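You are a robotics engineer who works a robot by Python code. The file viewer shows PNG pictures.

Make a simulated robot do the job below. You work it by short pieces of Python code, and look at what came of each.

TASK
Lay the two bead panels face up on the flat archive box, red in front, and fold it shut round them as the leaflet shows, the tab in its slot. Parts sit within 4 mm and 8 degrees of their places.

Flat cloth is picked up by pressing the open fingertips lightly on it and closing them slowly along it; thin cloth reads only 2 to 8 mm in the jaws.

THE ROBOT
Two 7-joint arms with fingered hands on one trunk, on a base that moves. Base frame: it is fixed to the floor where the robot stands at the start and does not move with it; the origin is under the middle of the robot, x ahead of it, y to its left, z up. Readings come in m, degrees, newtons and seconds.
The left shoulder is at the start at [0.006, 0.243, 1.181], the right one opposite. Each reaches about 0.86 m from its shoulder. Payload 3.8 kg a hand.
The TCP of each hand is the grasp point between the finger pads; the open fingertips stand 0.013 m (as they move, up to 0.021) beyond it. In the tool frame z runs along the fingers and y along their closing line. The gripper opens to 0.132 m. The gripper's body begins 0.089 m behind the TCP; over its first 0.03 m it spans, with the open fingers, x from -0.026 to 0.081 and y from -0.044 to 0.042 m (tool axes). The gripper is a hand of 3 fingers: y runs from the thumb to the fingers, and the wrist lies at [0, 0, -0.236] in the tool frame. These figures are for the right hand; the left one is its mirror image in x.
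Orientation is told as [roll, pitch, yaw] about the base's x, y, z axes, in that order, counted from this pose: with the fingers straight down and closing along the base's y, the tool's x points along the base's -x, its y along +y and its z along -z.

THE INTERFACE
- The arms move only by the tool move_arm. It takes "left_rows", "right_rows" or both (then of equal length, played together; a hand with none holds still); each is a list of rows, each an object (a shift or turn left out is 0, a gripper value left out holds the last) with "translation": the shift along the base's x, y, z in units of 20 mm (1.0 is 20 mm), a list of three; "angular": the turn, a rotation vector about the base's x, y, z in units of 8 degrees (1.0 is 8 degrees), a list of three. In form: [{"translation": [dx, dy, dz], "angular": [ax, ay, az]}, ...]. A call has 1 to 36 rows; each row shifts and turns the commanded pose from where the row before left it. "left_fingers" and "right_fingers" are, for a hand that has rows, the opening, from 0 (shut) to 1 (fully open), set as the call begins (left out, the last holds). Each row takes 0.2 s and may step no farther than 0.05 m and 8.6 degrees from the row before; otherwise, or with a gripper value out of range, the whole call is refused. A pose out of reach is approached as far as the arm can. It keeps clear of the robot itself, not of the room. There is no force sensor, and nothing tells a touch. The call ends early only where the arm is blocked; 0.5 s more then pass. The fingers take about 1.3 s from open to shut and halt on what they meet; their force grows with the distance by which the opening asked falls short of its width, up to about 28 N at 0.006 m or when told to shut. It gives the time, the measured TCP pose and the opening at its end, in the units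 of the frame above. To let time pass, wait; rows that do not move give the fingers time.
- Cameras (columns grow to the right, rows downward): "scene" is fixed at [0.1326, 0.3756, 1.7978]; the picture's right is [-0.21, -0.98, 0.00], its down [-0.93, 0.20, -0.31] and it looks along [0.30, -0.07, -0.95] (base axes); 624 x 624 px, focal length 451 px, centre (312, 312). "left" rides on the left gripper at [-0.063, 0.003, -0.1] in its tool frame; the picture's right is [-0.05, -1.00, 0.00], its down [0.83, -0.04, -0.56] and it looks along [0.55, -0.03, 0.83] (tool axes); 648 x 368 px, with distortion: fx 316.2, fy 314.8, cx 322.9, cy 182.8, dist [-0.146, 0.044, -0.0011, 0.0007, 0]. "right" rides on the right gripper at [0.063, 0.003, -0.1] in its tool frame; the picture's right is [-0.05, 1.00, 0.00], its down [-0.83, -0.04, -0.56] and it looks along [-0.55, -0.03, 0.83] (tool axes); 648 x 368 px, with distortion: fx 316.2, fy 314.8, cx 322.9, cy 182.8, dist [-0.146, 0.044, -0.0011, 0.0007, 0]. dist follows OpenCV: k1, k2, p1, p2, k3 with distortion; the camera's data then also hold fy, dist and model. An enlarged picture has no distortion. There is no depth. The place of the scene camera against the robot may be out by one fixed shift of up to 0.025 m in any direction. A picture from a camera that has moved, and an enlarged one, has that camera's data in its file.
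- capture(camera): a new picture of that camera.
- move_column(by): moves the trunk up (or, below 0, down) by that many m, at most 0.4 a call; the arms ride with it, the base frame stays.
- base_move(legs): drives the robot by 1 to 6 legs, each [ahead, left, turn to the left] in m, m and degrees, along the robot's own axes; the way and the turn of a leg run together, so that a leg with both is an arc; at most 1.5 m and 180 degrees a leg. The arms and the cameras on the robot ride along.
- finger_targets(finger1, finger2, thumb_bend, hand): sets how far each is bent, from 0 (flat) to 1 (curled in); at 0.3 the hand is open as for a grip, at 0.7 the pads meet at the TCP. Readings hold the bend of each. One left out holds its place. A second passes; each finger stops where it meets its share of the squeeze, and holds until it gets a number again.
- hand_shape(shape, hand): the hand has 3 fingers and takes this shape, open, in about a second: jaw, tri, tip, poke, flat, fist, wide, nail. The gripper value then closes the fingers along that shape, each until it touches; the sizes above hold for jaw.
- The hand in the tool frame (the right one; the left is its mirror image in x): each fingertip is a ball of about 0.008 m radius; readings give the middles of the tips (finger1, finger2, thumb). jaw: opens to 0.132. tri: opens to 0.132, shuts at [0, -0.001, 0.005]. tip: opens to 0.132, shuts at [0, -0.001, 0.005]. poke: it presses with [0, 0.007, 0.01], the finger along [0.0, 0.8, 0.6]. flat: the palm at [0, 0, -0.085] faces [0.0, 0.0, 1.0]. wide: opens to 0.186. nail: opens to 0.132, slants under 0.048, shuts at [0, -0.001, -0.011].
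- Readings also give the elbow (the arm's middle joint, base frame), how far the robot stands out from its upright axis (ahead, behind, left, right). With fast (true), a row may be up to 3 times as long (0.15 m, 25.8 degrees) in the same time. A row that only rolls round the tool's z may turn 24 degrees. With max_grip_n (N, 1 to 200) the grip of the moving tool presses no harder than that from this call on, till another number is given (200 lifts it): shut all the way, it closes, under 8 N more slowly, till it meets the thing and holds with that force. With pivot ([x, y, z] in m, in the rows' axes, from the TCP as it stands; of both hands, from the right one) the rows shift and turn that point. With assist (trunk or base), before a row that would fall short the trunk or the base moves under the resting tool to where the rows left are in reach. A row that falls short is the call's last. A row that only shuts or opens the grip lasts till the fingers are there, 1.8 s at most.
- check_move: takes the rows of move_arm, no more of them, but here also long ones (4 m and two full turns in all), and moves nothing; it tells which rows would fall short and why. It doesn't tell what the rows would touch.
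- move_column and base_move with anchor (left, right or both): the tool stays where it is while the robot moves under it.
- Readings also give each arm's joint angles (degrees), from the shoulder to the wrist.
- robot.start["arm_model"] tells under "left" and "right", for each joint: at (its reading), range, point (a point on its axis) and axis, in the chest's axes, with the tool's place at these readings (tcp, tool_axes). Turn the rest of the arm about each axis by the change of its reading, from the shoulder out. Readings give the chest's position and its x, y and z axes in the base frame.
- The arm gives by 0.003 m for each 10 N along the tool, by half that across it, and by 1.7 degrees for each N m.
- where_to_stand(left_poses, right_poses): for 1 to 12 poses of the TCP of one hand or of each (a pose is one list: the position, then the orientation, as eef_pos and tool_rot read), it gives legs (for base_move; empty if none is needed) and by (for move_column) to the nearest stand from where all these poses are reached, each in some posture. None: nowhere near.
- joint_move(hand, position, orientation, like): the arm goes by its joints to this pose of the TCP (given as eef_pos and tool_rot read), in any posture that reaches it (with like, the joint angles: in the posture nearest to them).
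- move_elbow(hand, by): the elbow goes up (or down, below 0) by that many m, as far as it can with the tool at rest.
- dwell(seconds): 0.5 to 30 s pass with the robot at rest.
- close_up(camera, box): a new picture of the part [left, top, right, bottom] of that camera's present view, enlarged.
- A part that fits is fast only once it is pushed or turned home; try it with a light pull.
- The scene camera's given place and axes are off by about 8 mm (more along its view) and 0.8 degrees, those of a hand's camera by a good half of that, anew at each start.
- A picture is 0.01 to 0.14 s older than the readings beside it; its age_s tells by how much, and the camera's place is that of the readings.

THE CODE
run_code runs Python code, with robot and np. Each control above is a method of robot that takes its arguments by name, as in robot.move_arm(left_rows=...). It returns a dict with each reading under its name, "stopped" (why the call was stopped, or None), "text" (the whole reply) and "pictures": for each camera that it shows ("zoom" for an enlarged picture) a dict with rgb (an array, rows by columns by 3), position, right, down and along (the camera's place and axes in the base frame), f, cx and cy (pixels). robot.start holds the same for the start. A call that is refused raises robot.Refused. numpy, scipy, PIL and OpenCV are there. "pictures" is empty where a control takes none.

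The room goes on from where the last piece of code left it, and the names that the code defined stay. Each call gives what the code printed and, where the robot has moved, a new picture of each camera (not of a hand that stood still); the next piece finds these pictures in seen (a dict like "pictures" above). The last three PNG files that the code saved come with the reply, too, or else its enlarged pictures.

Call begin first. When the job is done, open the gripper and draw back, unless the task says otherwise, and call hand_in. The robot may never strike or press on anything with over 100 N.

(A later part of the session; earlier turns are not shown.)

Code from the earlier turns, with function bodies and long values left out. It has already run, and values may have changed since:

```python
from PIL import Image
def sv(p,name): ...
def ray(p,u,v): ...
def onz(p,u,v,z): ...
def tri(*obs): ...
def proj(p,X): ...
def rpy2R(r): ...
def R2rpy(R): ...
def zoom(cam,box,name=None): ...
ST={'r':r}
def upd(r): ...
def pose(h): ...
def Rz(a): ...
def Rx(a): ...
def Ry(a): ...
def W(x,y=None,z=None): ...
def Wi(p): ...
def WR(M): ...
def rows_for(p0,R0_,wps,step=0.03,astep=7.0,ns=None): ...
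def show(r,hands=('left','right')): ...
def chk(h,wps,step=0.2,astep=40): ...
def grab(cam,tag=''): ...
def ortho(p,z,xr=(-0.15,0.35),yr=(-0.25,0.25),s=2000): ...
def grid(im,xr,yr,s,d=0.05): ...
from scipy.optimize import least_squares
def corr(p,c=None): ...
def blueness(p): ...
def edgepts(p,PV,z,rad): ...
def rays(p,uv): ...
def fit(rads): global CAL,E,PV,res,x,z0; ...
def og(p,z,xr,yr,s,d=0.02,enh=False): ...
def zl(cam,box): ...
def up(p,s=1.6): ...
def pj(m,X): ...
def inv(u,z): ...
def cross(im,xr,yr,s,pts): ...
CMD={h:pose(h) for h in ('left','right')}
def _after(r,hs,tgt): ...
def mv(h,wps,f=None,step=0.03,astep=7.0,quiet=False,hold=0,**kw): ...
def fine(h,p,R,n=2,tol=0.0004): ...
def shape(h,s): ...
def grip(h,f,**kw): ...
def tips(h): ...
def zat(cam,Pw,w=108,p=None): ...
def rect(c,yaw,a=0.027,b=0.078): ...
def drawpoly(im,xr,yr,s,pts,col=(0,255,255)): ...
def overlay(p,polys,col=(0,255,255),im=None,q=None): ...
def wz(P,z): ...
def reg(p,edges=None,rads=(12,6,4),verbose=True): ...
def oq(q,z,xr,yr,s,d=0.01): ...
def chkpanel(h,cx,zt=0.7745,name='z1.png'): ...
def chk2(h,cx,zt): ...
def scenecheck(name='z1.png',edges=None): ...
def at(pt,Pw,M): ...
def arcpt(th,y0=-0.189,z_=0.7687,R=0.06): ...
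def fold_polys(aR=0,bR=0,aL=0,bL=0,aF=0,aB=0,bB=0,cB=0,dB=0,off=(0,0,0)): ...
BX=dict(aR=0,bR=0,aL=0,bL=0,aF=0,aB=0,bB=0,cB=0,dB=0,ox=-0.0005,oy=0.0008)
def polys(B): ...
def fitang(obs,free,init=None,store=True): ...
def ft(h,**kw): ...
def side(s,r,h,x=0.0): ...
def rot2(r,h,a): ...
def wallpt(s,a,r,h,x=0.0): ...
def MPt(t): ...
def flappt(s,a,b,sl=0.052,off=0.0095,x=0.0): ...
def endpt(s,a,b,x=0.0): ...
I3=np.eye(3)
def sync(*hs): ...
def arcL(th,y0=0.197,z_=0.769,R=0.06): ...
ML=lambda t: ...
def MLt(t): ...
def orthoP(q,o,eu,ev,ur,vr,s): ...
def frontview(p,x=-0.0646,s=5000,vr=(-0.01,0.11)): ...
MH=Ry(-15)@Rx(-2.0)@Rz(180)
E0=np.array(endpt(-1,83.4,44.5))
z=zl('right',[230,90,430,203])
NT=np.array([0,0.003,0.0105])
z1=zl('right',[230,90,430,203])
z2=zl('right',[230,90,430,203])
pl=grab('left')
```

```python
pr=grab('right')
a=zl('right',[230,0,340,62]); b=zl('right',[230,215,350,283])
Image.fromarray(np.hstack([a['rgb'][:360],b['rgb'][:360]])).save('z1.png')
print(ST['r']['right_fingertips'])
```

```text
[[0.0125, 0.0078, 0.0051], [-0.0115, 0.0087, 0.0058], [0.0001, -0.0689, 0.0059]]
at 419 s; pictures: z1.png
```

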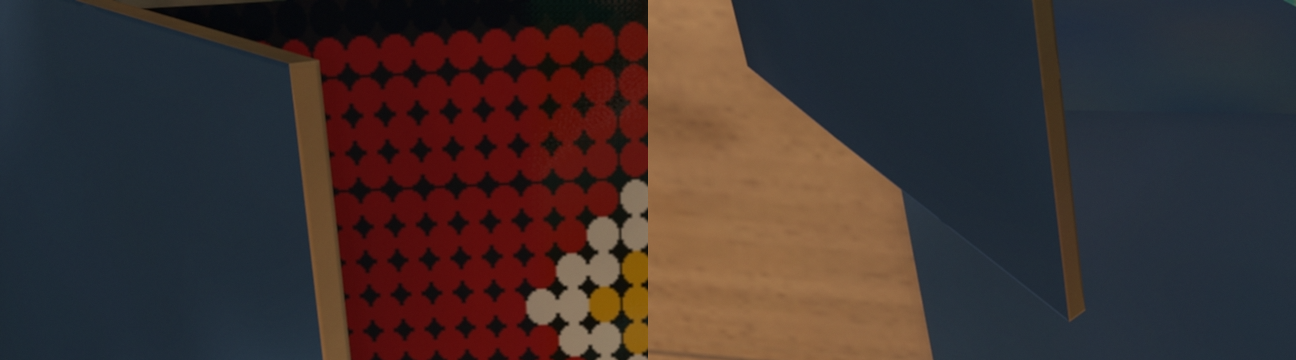

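```python
def edge3d(o1,o2,L,axis=(1,0,0),init=(0,-0.05,0.85)):
    ax=np.array(axis,float)
    def res(c): return np.concatenate([(proj(corr(p),W(c+sg*ax*L/2))[0]-[u,v])/p['f']*1000 for (p,u,v),sg in ((o1,-1),(o2,1))])
    s=least_squares(res,init); return s.x,s.fun.round(2)
c,f_=edge3d((a,290,64),(b,1070-648,321),0.1132); print(c,f_)
pt,Rt=pose('right'); print('tool',Rt.T@(W(c)-pt))
fitang([(a,'Rf',3,304,62),(b,'Rf',2,1077-648,316),(b,'Rw',2,752-648,66)],['aR','bR'],dict(aR=90,bR=45))
sync('right')
NR=np.array([0,0.0056,0.0132])  # root of the finger nails, tool frame
c[0]=0
mv('right',[at(NR,c+[0,0.012,-0.004],I3),at(NR,c+[0,0.005,0.0],I3)],step=0.005)
z1=zl('right',[230,90,430,203])
mv('right',[at(NR,c+[0,-0.002,0.0],I3)],step=0.003)
z2=zl('right',[230,90,430,203])
Image.fromarray(np.hstack([z1['rgb'],z2['rgb']])).save('z1.png')
```

```text
[-0.001  -0.0483  0.847 ] [-1.13  0.13  1.96 -0.23]
tool [ 0.0011 -0.0094 -0.0038]
{'aR': 86.0, 'bR': 50.8} res mm [-0.   0.9  0.4  0.2 -0.3  0.7]
right W [ 0.0005 -0.0489  0.86  ] rpyW [-0.1  0.3 -0.3] gap 0.0751 q [90.6, 34.6, -88.8, 83.7, 91.2, -73.1, -21.5]
  errW mm [ 0.5 -0.  -0.2] deg 0.44
right W [ 0.0003 -0.0556  0.8605] rpyW [ 0.   0.4 -0.3] gap 0.0752 q [90.3, 35.6, -88.8, 84.3, 91.1, -73.1, -21.8]
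  errW mm [0.3 0.4 0.3] deg 0.5
at 422 s; pictures: scene, right, z1.png
```

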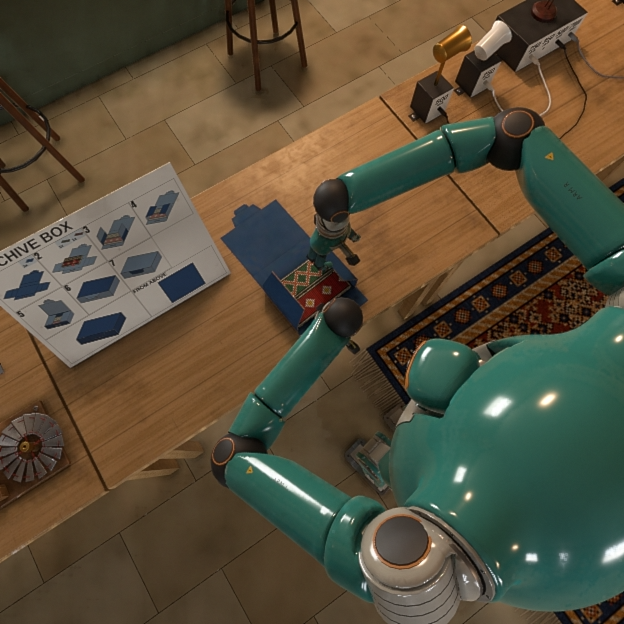

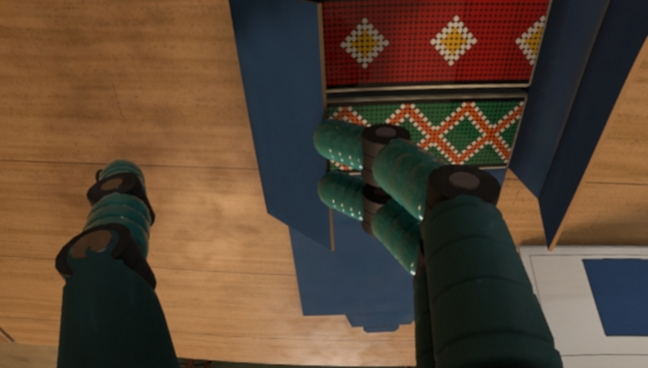

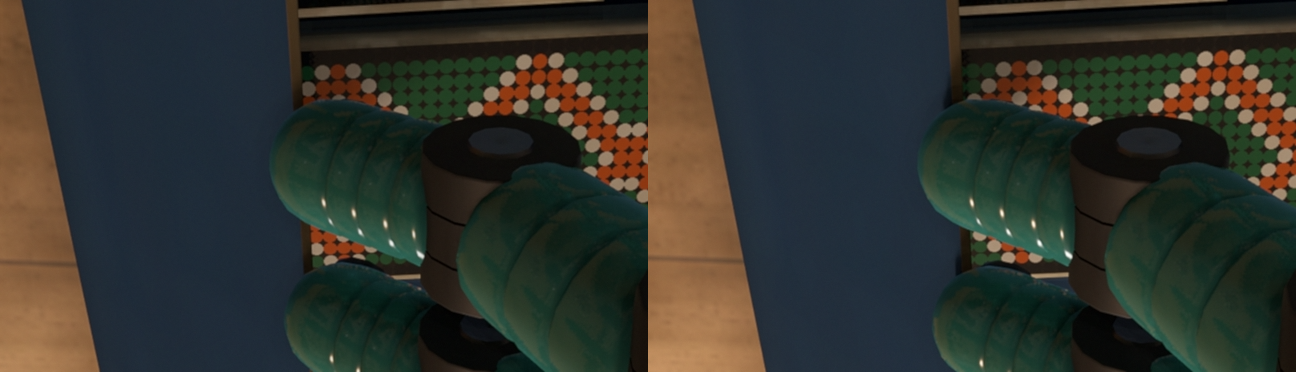

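```python
def edgetool(h,show_=True):
    a=zl(h,[270,0,380,62]); b=zl(h,[270,215,380,277])
    Image.fromarray(np.hstack([a['rgb'][:360],b['rgb'][:360]])).save('z1.png'); return a,b
a,b=edgetool('right'); print(ST['r']['right_fingertips'])
```

```text
[[0.0125, 0.0078, 0.0051], [-0.0123, 0.008, 0.0032], [-0.0004, -0.0824, 0.0021]]
at 422 s; pictures: z1.png
```

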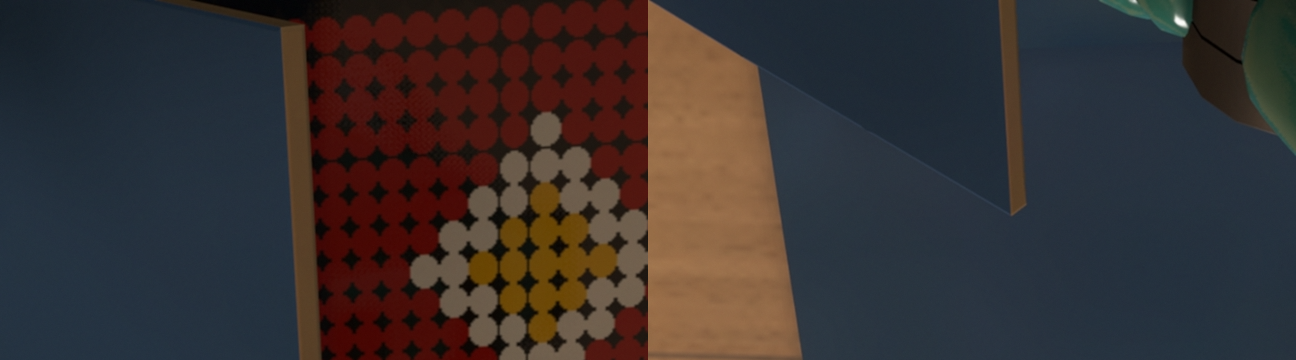

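```python
c,f_=edge3d((a,281,28),(b,1011-648,215),0.1132); print(c,f_)
pt,Rt=pose('right'); print('tool',Rt.T@(W(c)-pt))
fitang([(a,'Rf',3,293,27),(b,'Rf',2,1018-648,211)],['aR','bR'],dict(aR=90,bR=45))
```

```text
[-0.0014 -0.0525  0.8484] [-0.48  0.03  0.79 -0.05]
tool [0.0016 0.0031 0.0121]
{'aR': 81.8, 'bR': 53.9} res mm [-0.   1.3  0.1 -0.1]
at 422 s; pictures: none, as the robot has not moved
```

```python
NR=np.array([0,0.0036,0.0126])
mv('right',[at(NR,endpt(-1,a,b),I3) for a,b in ((79,58),(79,64),(79,70),(80,76),(82,82),(84,88),(86,95))],step=0.004)
pl=grab('left'); ps1=zl('scene',[285,215,385,315]); sv(ps1,'z1.png')
```

```text
right W [ 0.0001 -0.0349  0.817 ] rpyW [ 0.   0.4 -0.3] gap 0.0747 q [88.0, 29.8, -91.2, 78.6, 89.2, -69.7, -21.8]
  errW mm [ 0.4  0.3 -0.4] deg 0.5
at 425 s; pictures: scene, right, z1.png
```

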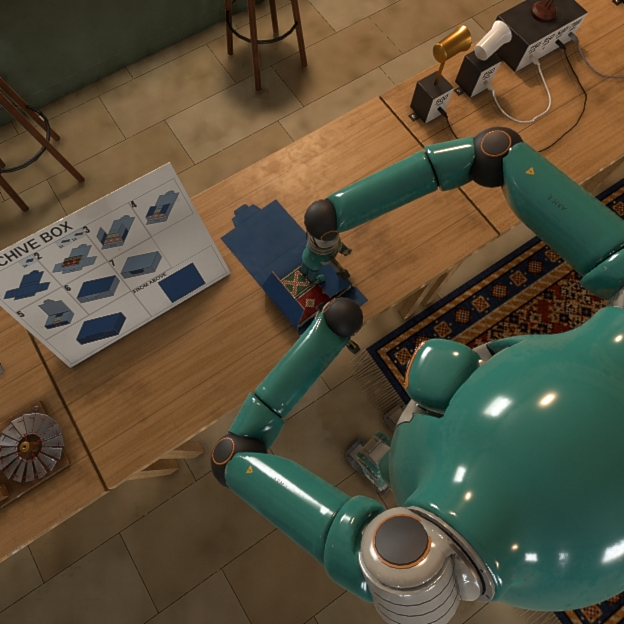

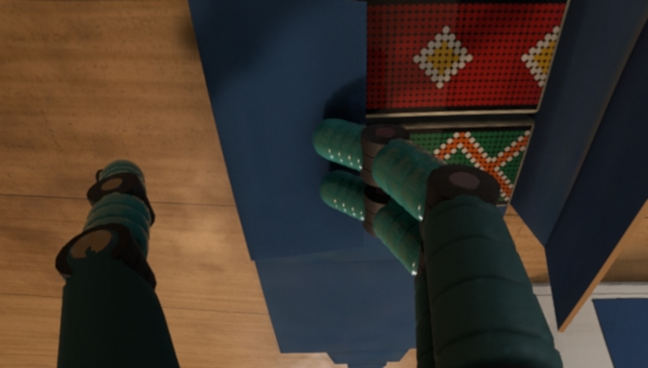

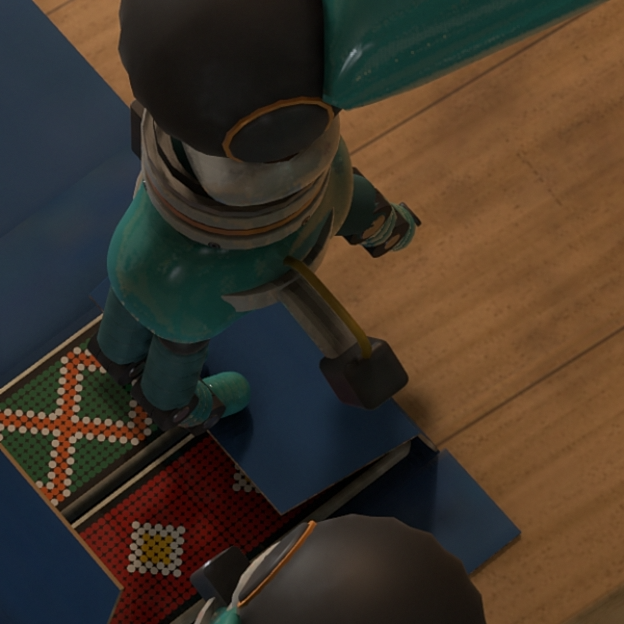

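```python
fitang([(ps1,'Rf',3,279,514),(ps1,'Rw',3,419,436),(ps1,'F',2,521,535),(ps1,'Rw',0,438,453)],['aR','bR','ox','oy'],dict(aR=105,bR=80),store=False)
Image.fromarray(frontview(pl)).save('z2.png')
print(tips('right'))
```

```text
{'aR': 109.2, 'bR': 67.9, 'ox': -1.1, 'oy': 0.5} res mm [ 0.7  0.2 -0.4  0.1  0.1 -0.2 -0.4 -0.1]
[[-0.0118 -0.0278  0.8124]
 [ 0.0124 -0.0269  0.8137]
 [ 0.0001 -0.1173  0.8149]]
at 425 s; pictures: z2.png
```

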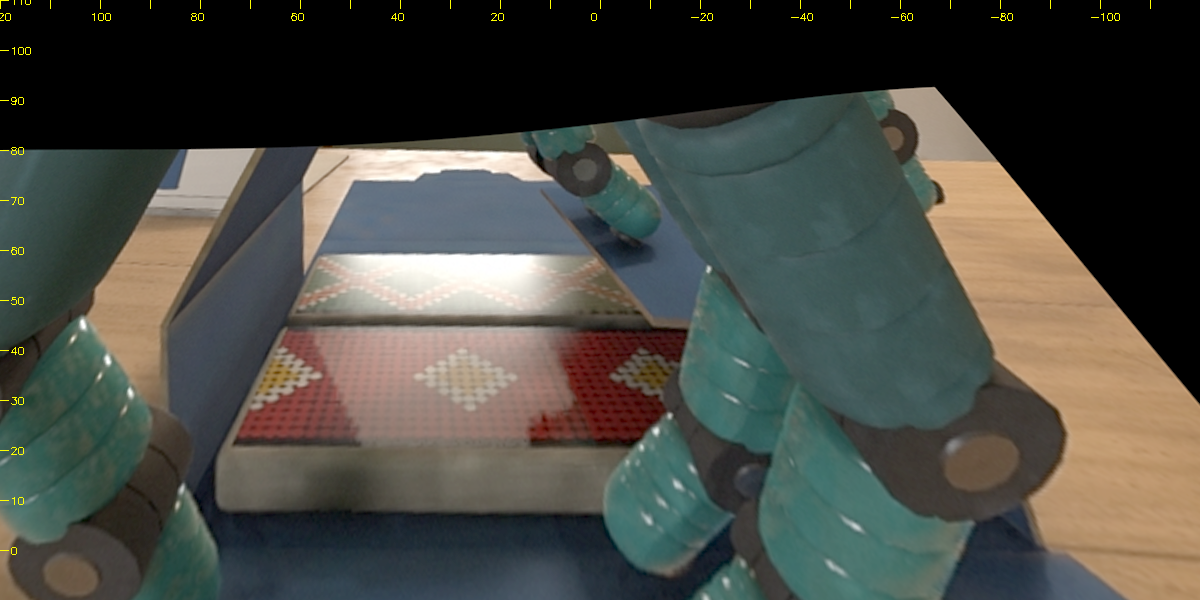

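```python
mv('right',[(W(0,-0.045,0.85),WR(I3)),(W(0,-0.07,0.90),WR(I3)),(W(0,-0.16,0.90),WR(I3))],step=0.012); sync('right')
shape('right','jaw'); grip('right',1.0); shape('right','wide'); grip('right',1.0)
ps=zl('scene',[285,215,385,315]); sv(ps,'z1.png')
```

```text
right W [ 0.0014 -0.1595  0.899 ] rpyW [ 0.   0.3 -0.1] gap 0.0755 q [90.9, 53.3, -88.4, 95.2, 93.8, -73.9, -28.7]
  errW mm [ 1.4  0.5 -1. ] deg 0.32
right gap 0.1318 bend [0.3, 0.3, 0.3] tips [[0.0117, 0.0736, 0.0048], [-0.0126, 0.0737, 0.0053], [0.0004, -0.0744, 0.0042]]
right gap 0.1852 bend [0.02, 0.01, 0.0] tips [[0.0112, 0.1016, -0.0116], [-0.0122, 0.1027, -0.0116], [0.0005, -0.1021, -0.0157]]
at 432 s; pictures: scene, right, z1.png
```

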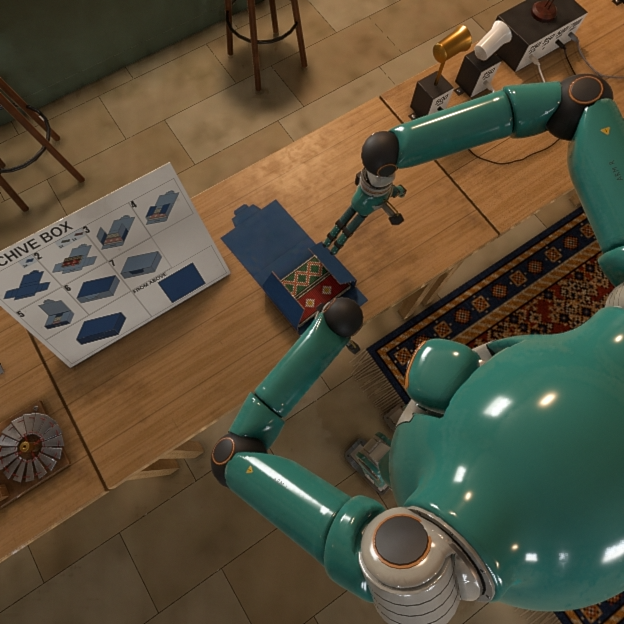

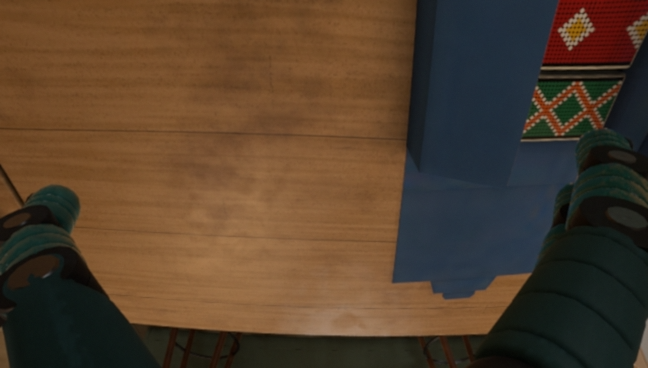

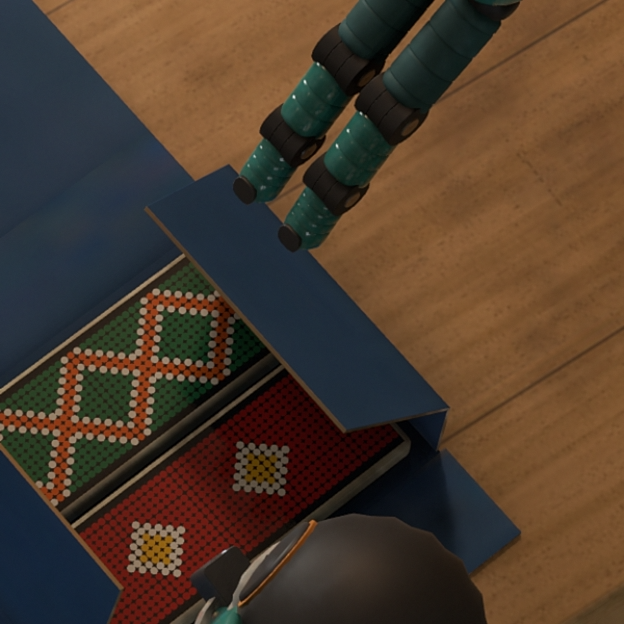

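```python
fitang([(ps,'Rf',3,345,432),(ps,'Rf',2,146,209),(ps,'Rw',3,446,409),(ps,'F',2,521,535),(ps,'Rw',0,438,453)],['aR','bR','ox','oy'],dict(aR=90,bR=50))
FW=np.array([0,0.102,-0.0116])
a0,b0=BX['aR'],BX['bR']
def padpt(s,a,b,g0,s0=0.055,off=0.0088): return flappt(s,a,b,sl=s0-0.008*np.radians(a+b-g0),off=off)
g0=a0+b0
mv('right',[at(FW,padpt(-1,a0,b0,g0,off=0.025),I3),at(FW,padpt(-1,a0,b0,g0,off=0.011),I3)],step=0.01)
mv('right',[at(FW,padpt(-1,a,b,g0),I3) for a,b in ((a0,b0),(a0+1,b0+6),(a0+2,b0+12),(a0+2,b0+18),(a0+2,b0+24),(a0+2,b0+30),(a0+2,b0+36))],step=0.004)
ps1=zl('scene',[285,215,385,315]); sv(ps1,'z1.png')
```

```text
{'aR': 89.9, 'bR': 50.6, 'ox': -1.0, 'oy': 0.5} res mm [ 0.1 -0.  -0.5 -0.3  0.7  0.6  0.1 -0.2 -0.4 -0.1]
right W [-0.0015 -0.1542  0.8394] rpyW [ 0.3 -0.2 -0.2] gap 0.1852 q [85.2, 49.5, -90.1, 92.5, 88.3, -68.9, -27.7]
  errW mm [-0.4 -0.   2. ] deg 0.41
right W [-0.002  -0.1387  0.8039] rpyW [ 0.4 -0.1 -0.2] gap 0.1853 q [83.4, 45.2, -92.2, 88.9, 86.5, -65.8, -26.8]
  errW mm [-1.  -0.  -0.1] deg 0.46
at 437 s; pictures: scene, right, z1.png
```

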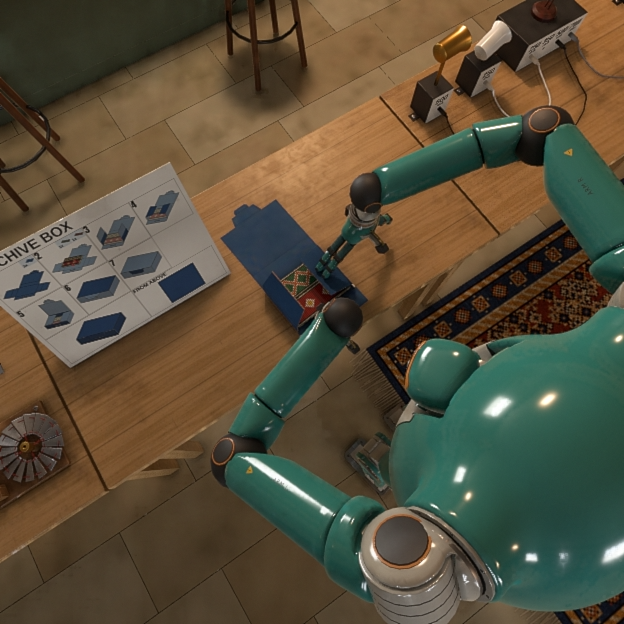

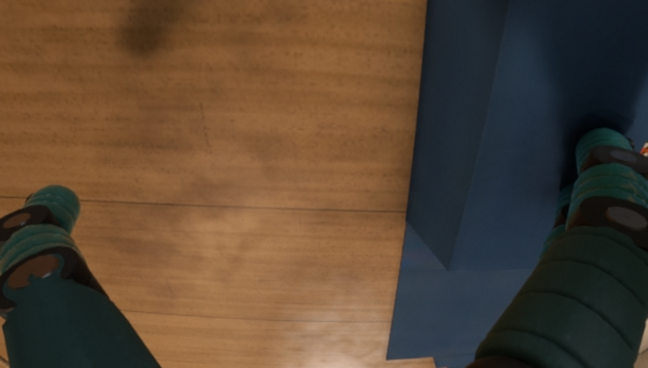

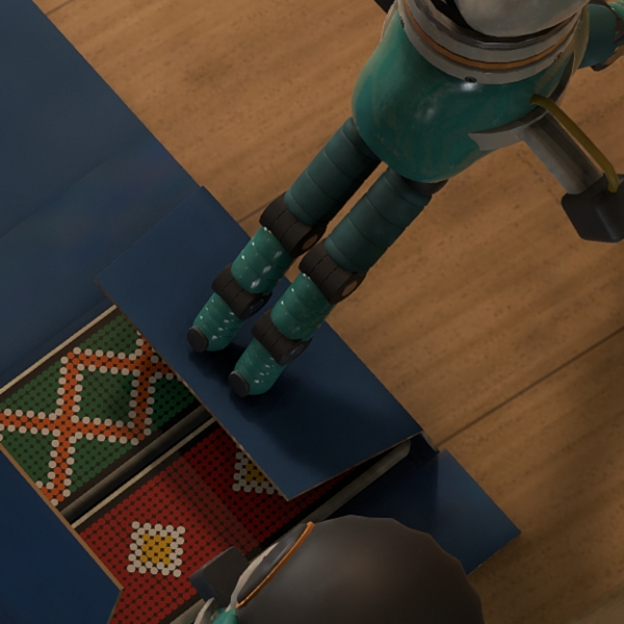

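```python
fitang([(ps1,'Rf',3,289,498),(ps1,'Rf',2,97,282),(ps1,'Rw',3,421,433),(ps1,'F',2,521,535),(ps1,'Rw',0,438,453)],['aR','bR','ox','oy'],dict(aR=105,bR=80),store=False)
print(tips('right'))
```

```text
{'aR': 106.3, 'bR': 61.8, 'ox': -1.3, 'oy': 0.4} res mm [ 0.2  0.9 -1.1 -0.9  0.7 -0.1  0.3 -0.  -0.2  0.1]
[[-0.0135 -0.0368  0.8171]
 [ 0.0103 -0.0351  0.8179]
 [-0.0029 -0.2409  0.8189]]
at 437 s; pictures: none, as the robot has not moved
```

```python
def yh(s,y,h): return (BX['ox'],BX['oy']+s*y,0.7615+h)
mv('right',[at(FW,yh(-1,y,h),I3) for y,h in ((0.030,0.058),(0.023,0.058),(0.021,0.050),(0.021,0.042),(0.027,0.038),(0.033,0.035))],step=0.004)
ps1=zl('scene',[285,215,385,315]); sv(ps1,'z1.png'); print(tips('right'))
```

```text
right W [-0.0007 -0.1355  0.7865] rpyW [ 0.5 -0.2 -0.2] gap 0.1856 q [81.5, 43.2, -92.2, 86.7, 85.0, -64.7, -27.0]
  errW mm [ 0.3 -1.   1.6] deg 0.57
[[-0.0122 -0.0337  0.7998]
 [ 0.0121 -0.0334  0.7989]
 [-0.0016 -0.2378  0.8013]]
at 440 s; pictures: scene, right, z1.png
```

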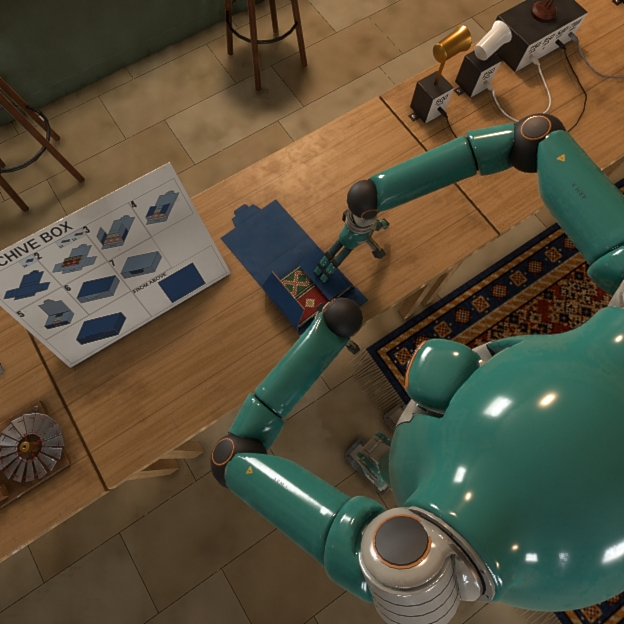

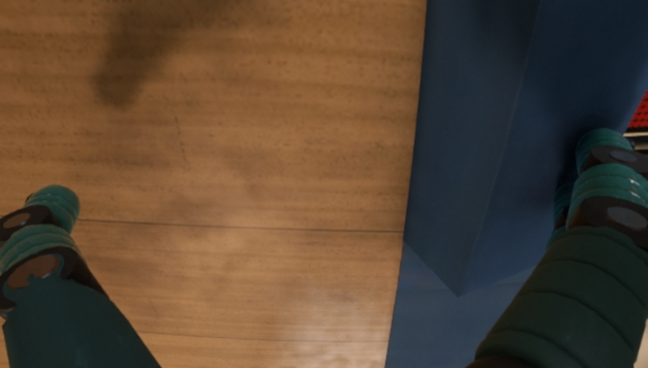

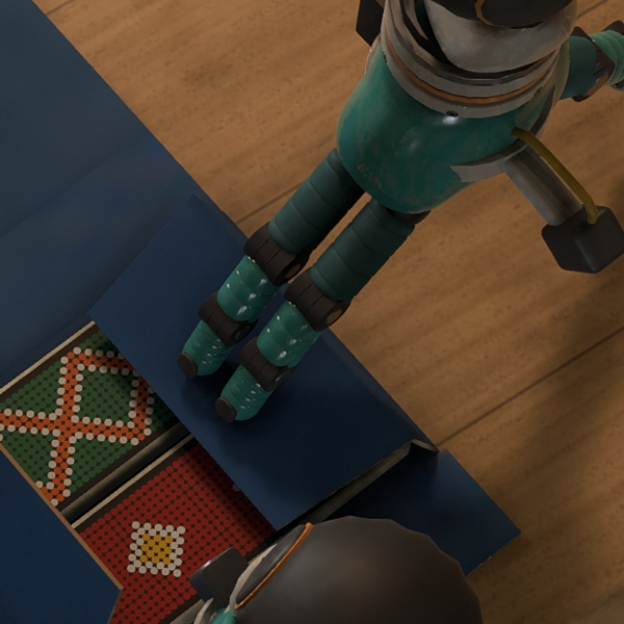

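```python
fitang([(ps1,'Rf',3,275,531),(ps1,'Rf',2,87,315),(ps1,'Rw',3,413,441),(ps1,'F',2,521,535),(ps1,'Rw',0,438,453)],['aR','bR','ox','oy'],dict(aR=105,bR=80),store=False)
pl=grab('left');Image.fromarray(frontview(pl)).save('z2.png')
```

```text
{'aR': 112.7, 'bR': 79.1, 'ox': -1.1, 'oy': 0.5} res mm [ 0.6  0.1 -0.3 -0.1 -0.1  0.2  0.2 -0.1 -0.3 -0. ]
at 440 s; pictures: z2.png
```

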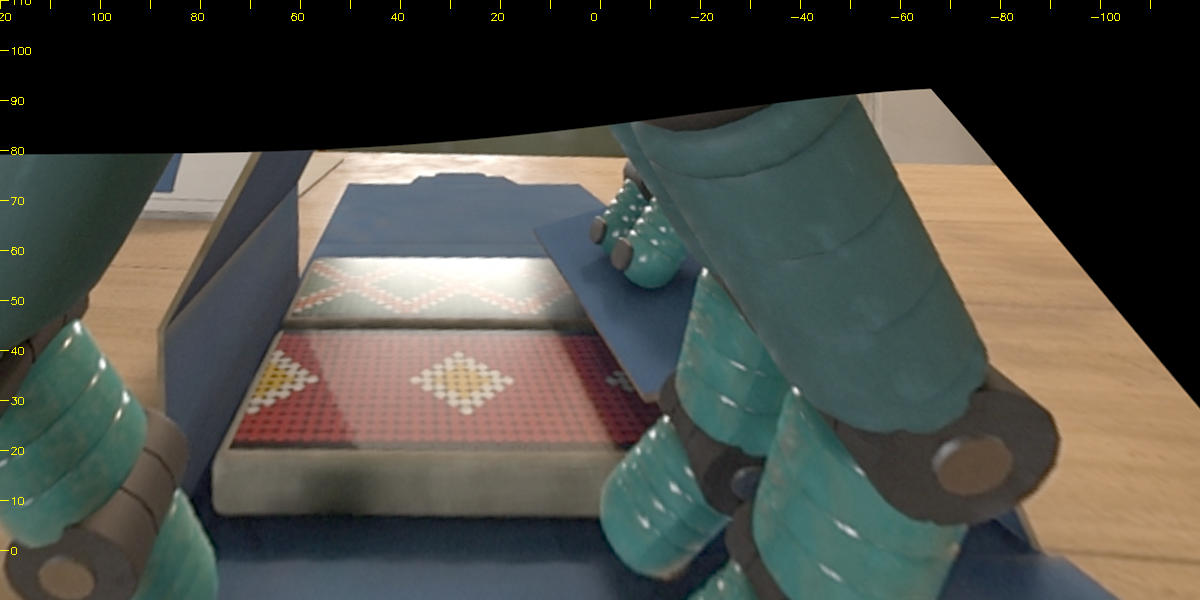

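```python
mv('right',[at(FW,yh(-1,y,h),I3) for y,h in ((0.036,0.032),(0.040,0.030))],step=0.003)
ps1=zl('scene',[285,215,385,315]); sv(ps1,'z1.png'); print(tips('right'))
pl=grab('left');Image.fromarray(frontview(pl)).save('z2.png')
```

```text
right W [-0.0014 -0.1408  0.7801] rpyW [ 0.5 -0.1 -0.2] gap 0.1856 q [80.8, 43.8, -92.3, 86.7, 84.7, -64.3, -27.6]
  errW mm [-0.4  0.8  0.2] deg 0.55
[[-0.0135 -0.0376  0.7937]
 [ 0.011  -0.0391  0.7944]
 [-0.0023 -0.243   0.7949]]
at 441 s; pictures: scene, right, z1.png, z2.png
```

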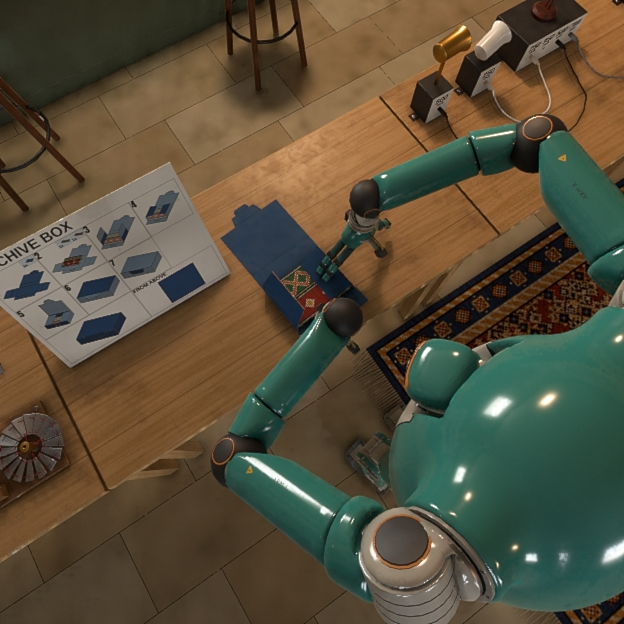

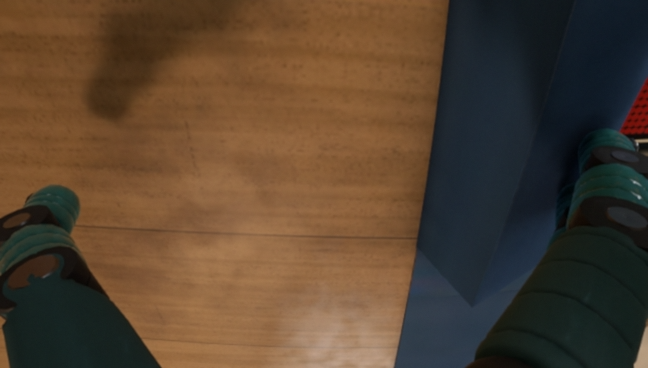

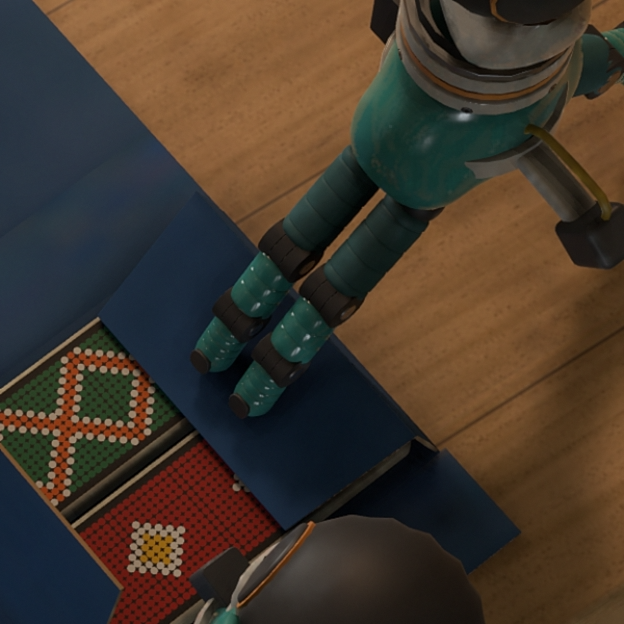

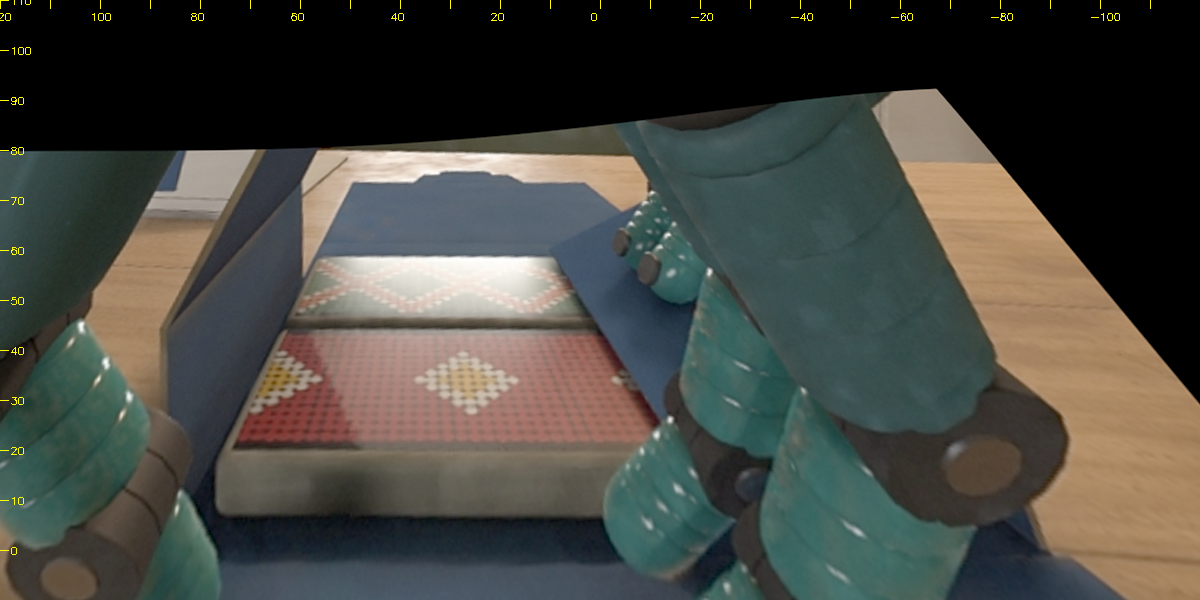

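```python
fitang([(ps1,'Rf',3,286,531),(ps1,'Rf',2,99,318),(ps1,'Rw',3,417,437),(ps1,'F',2,521,535),(ps1,'Rw',0,438,453)],['aR','bR','ox','oy'],dict(aR=105,bR=90),store=False)
```

```text
{'aR': 109.9, 'bR': 93.4, 'ox': -1.2, 'oy': 0.5} res mm [ 0.4  0.2 -0.3 -0.3 -0.   0.2  0.2 -0.1 -0.3 -0. ]
at 441 s; pictures: none, as the robot has not moved
```

```python
mv('right',[at(FW,yh(-1,y,h),I3) for y,h in ((0.045,0.0315),(0.050,0.0335),(0.054,0.0355))],step=0.003)
ps1=zl('scene',[285,215,385,315]); sv(ps1,'z1.png'); print(tips('right'))
pl=grab('left');Image.fromarray(frontview(pl)).save('z2.png')
```

```text
right W [-0.0008 -0.156   0.7859] rpyW [ 0.5 -0.1 -0.2] gap 0.1857 q [80.7, 46.1, -92.0, 88.0, 85.0, -64.4, -28.7]
  errW mm [ 0.2 -0.4  0.5] deg 0.55
[[-0.0129 -0.0534  0.7985]
 [ 0.0116 -0.0543  0.8002]
 [-0.0017 -0.2582  0.8007]]
at 443 s; pictures: scene, right, z1.png, z2.png
```

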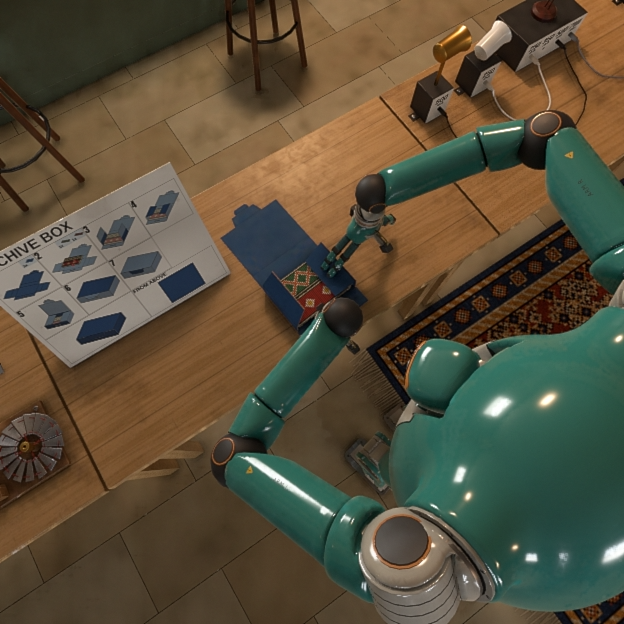

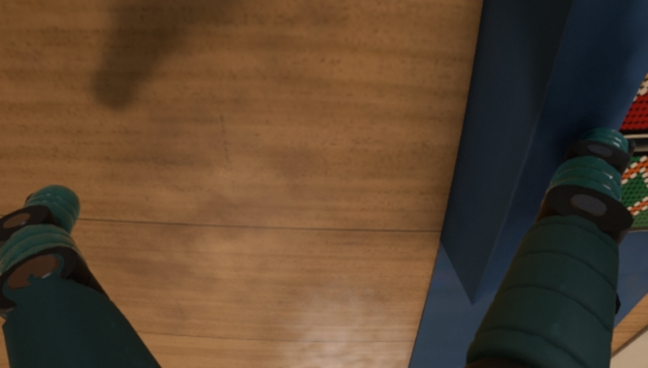

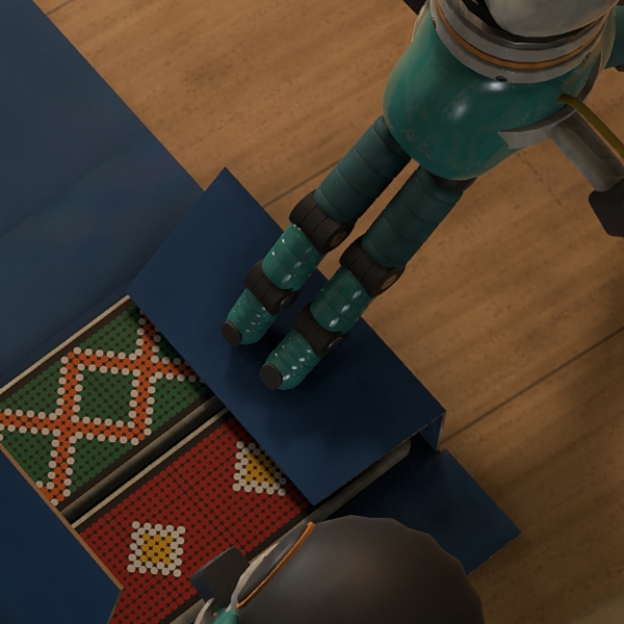

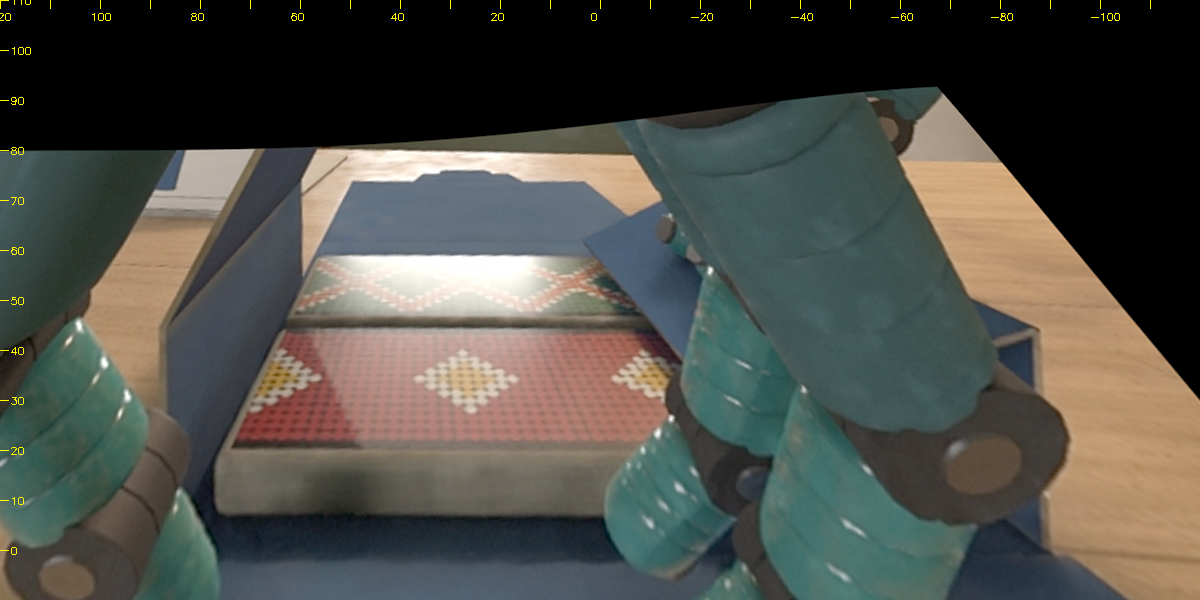

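```python
fitang([(ps1,'Rf',3,314,506),(ps1,'Rf',2,128,292),(ps1,'Rw',3,444,412),(ps1,'Rw',2,226,168),(ps1,'F',2,521,535),(ps1,'Rw',0,439,452)],['aR','bR','ox','oy'],dict(aR=95,bR=110),store=False)
r=upd(robot.dwell(seconds=10))
mv('right',[at(FW,yh(-1,y,h),I3) for y,h in ((0.053,0.042),(0.052,0.05),(0.052,0.06),(0.06,0.08),(0.12,0.12))],step=0.008); sync('right')
ps=zl('scene',[285,215,385,315]); sv(ps,'z1.png')
```

```text
{'aR': 91.3, 'bR': 111.6, 'ox': -1.0, 'oy': 0.2} res mm [ 0.7  0.1 -0.7  0.2  0.9 -0.  -0.6  0.2  0.3 -0.4 -0.6  0.1]
right W [-0.0004 -0.2224  0.8709] rpyW [ 0.3 -0.1 -0.2] gap 0.1854 q [85.5, 60.4, -89.1, 96.7, 91.4, -70.1, -35.1]
  errW mm [ 0.6 -0.8  1. ] deg 0.37
at 457 s; pictures: scene, right, z1.png
```

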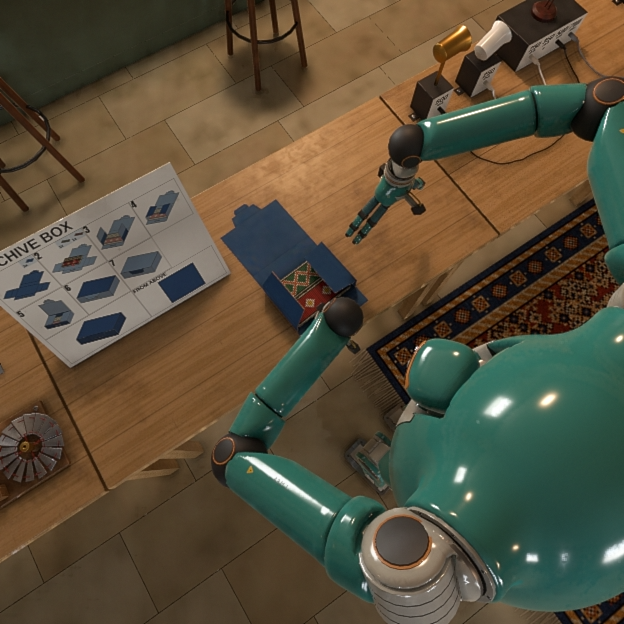

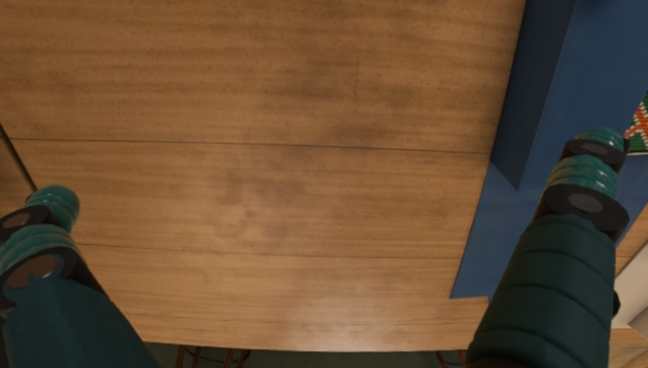

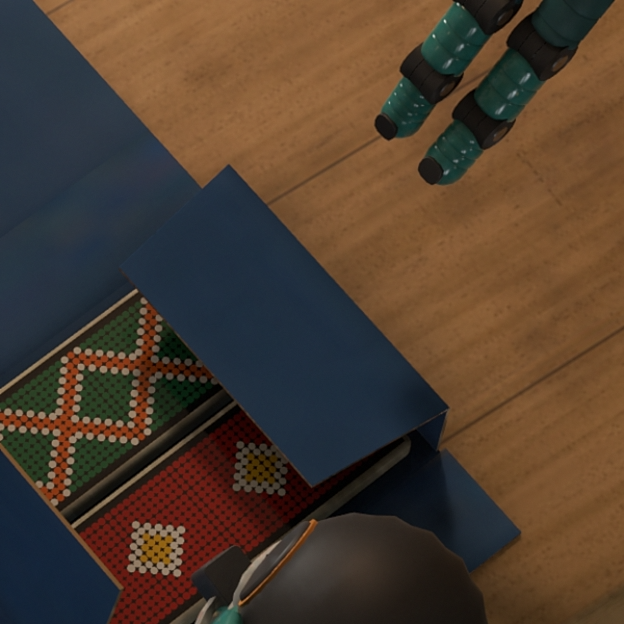

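```python
fitang([(ps,'Rf',3,309,487),(ps,'Rf',2,121,270),(ps,'Rw',3,447,410),(ps,'Rw',2,229,165),(ps,'F',2,521,535),(ps,'Rw',0,439,452)],['aR','bR','ox','oy'],dict(aR=90,bR=90))
print(ST['r']['right_fingertips'],ST['r']['right_bend'])
Rl=CMD['left'][1]
mv('left',[(W(-0.09,0.037,0.80),Rl),(W(-0.11,0.05,0.89),Rl),(W(-0.08,0.20,0.90),WR(Rz(175))),(W(0,0.17,0.90),WR(Rz(180)))],step=0.02); sync('left')
shape('right','jaw'); grip('right',0.5)
MHr=Ry(-15)@Rx(2.0)
mv('right',[(W(-0.11,-0.12,0.87),WR(Ry(-8))),(W(-0.105,-0.037,0.85),WR(MHr)),(W(-0.092,-0.037,0.80),WR(MHr))],step=0.02); sync('right'); print(tips('right'))
ft('left',finger1=0.705,finger2=0.705,thumb_bend=0.705)
```

```text
{'aR': 89.4, 'bR': 88.5, 'ox': -0.9, 'oy': 0.2} res mm [ 1.3  0.4 -1.  -0.1  0.8 -0.2 -0.7  0.4  0.2 -0.5 -0.6  0. ]
[[0.0119, 0.1015, -0.011], [-0.0108, 0.1027, -0.0114], [0.0005, -0.1021, -0.0157]] [0.01, 0.03, 0.0]
left W [-0.0012  0.1705  0.8996] rpyW [  -0.1    0.1 -179.9] gap 0.0657 q [63.8, 43.8, -47.0, 93.9, -109.7, 101.7, 143.4]
  errW mm [-1.2  0.5 -0.4] deg 0.17
right gap 0.0659 bend [0.5, 0.5, 0.5] tips [[0.0122, 0.0405, 0.0049], [-0.0115, 0.0398, 0.0052], [-0.0001, -0.0419, 0.0048]]
right W [-0.0933 -0.0377  0.7977] rpyW [  1.6 -14.9   0.2] gap 0.0649 q [83.7, 35.3, -95.8, 112.4, 56.5, -70.3, 14.5]
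  errW mm [-1.3 -0.7 -2.3] deg 0.41
[[-0.1042  0.0029  0.7909]
 [-0.0812  0.0037  0.7965]
 [-0.0915 -0.0793  0.7925]]
{'finger1': 0.705, 'finger2': 0.705, 'thumb_bend': 0.705} [[-0.0127, 0.0091, 0.0049], [0.0121, 0.0092, 0.0054], [-0.0005, -0.0102, 0.0044]] [0.7, 0.69, 0.69] None
at 469 s; pictures: scene, right, left
```

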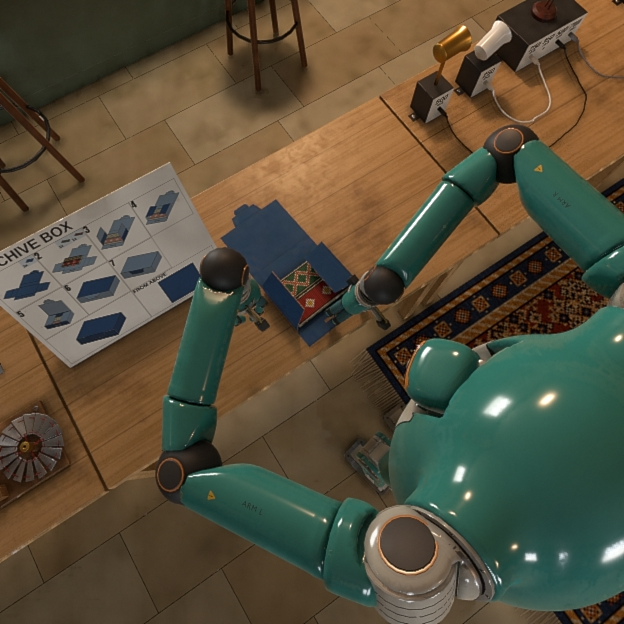

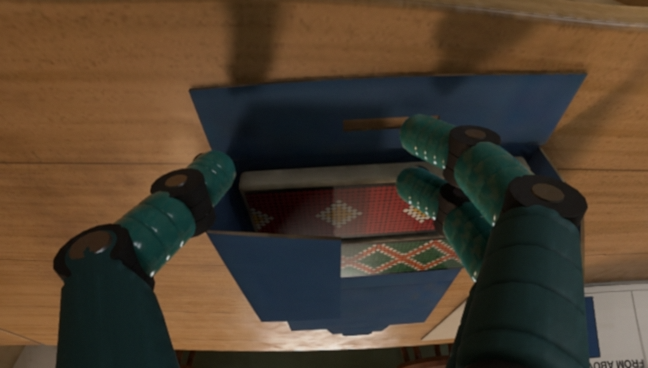

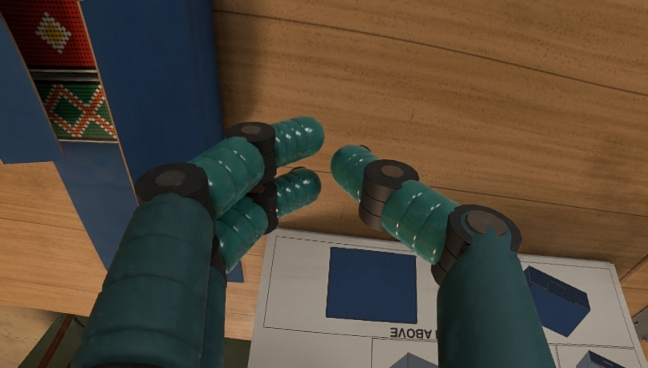

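```python
Rr_=CMD['right'][1]
mv('right',[(W(-0.089,-0.037,0.785),Rr_),(W(-0.089,-0.037,0.7748),Rr_)],step=0.006); print(tips('right'))
E0=np.array(endpt(1,90.5,26)); print(E0)
Y180=Rz(180)
mv('left',[(W(0,0.12,0.90),WR(Y180)),at(NT,E0+[0,0,0.025],Y180)],step=0.02); sync('left')
mv('left',at(NT,E0+[0,0,0.007],Y180),step=0.008)
print(ST['r']['left_fingertips'],tips('left'))
z=zl('left',[230,90,430,203]); sv(z,'z1.png')
```

```text
right W [-0.0886 -0.0375  0.7786] rpyW [  1.8 -14.9   0.2] gap 0.0648 q [81.7, 34.1, -96.8, 109.4, 54.5, -68.5, 13.6]
  errW mm [ 0.4 -0.5  3.8] deg 0.2
[[-0.0996  0.0031  0.772 ]
 [-0.0766  0.0039  0.7775]
 [-0.0869 -0.0792  0.7732]]
[-0.0009  0.0615  0.8594]
left W [-0.0014  0.0639  0.8944] rpyW [  -0.2    0.  -179.9] gap 0.0064 q [70.1, 29.5, -51.7, 86.4, -112.9, 102.0, 151.3]
  errW mm [-0.5 -0.5 -0.5] deg 0.22
left W [-0.0003  0.0642  0.8769] rpyW [  -0.1    0.  -179.9] gap 0.0064 q [68.8, 29.1, -52.7, 85.5, -114.0, 100.2, 150.5]
  errW mm [ 0.6 -0.3 -0. ] deg 0.14
[[-0.0117, 0.0078, 0.0051], [0.0123, 0.0082, 0.0044], [-0.0006, -0.009, 0.0036]] [[-0.012   0.0563  0.8718]
 [ 0.012   0.056   0.8725]
 [-0.0009  0.0732  0.8733]]
at 473 s; pictures: scene, right, left, z1.png
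```

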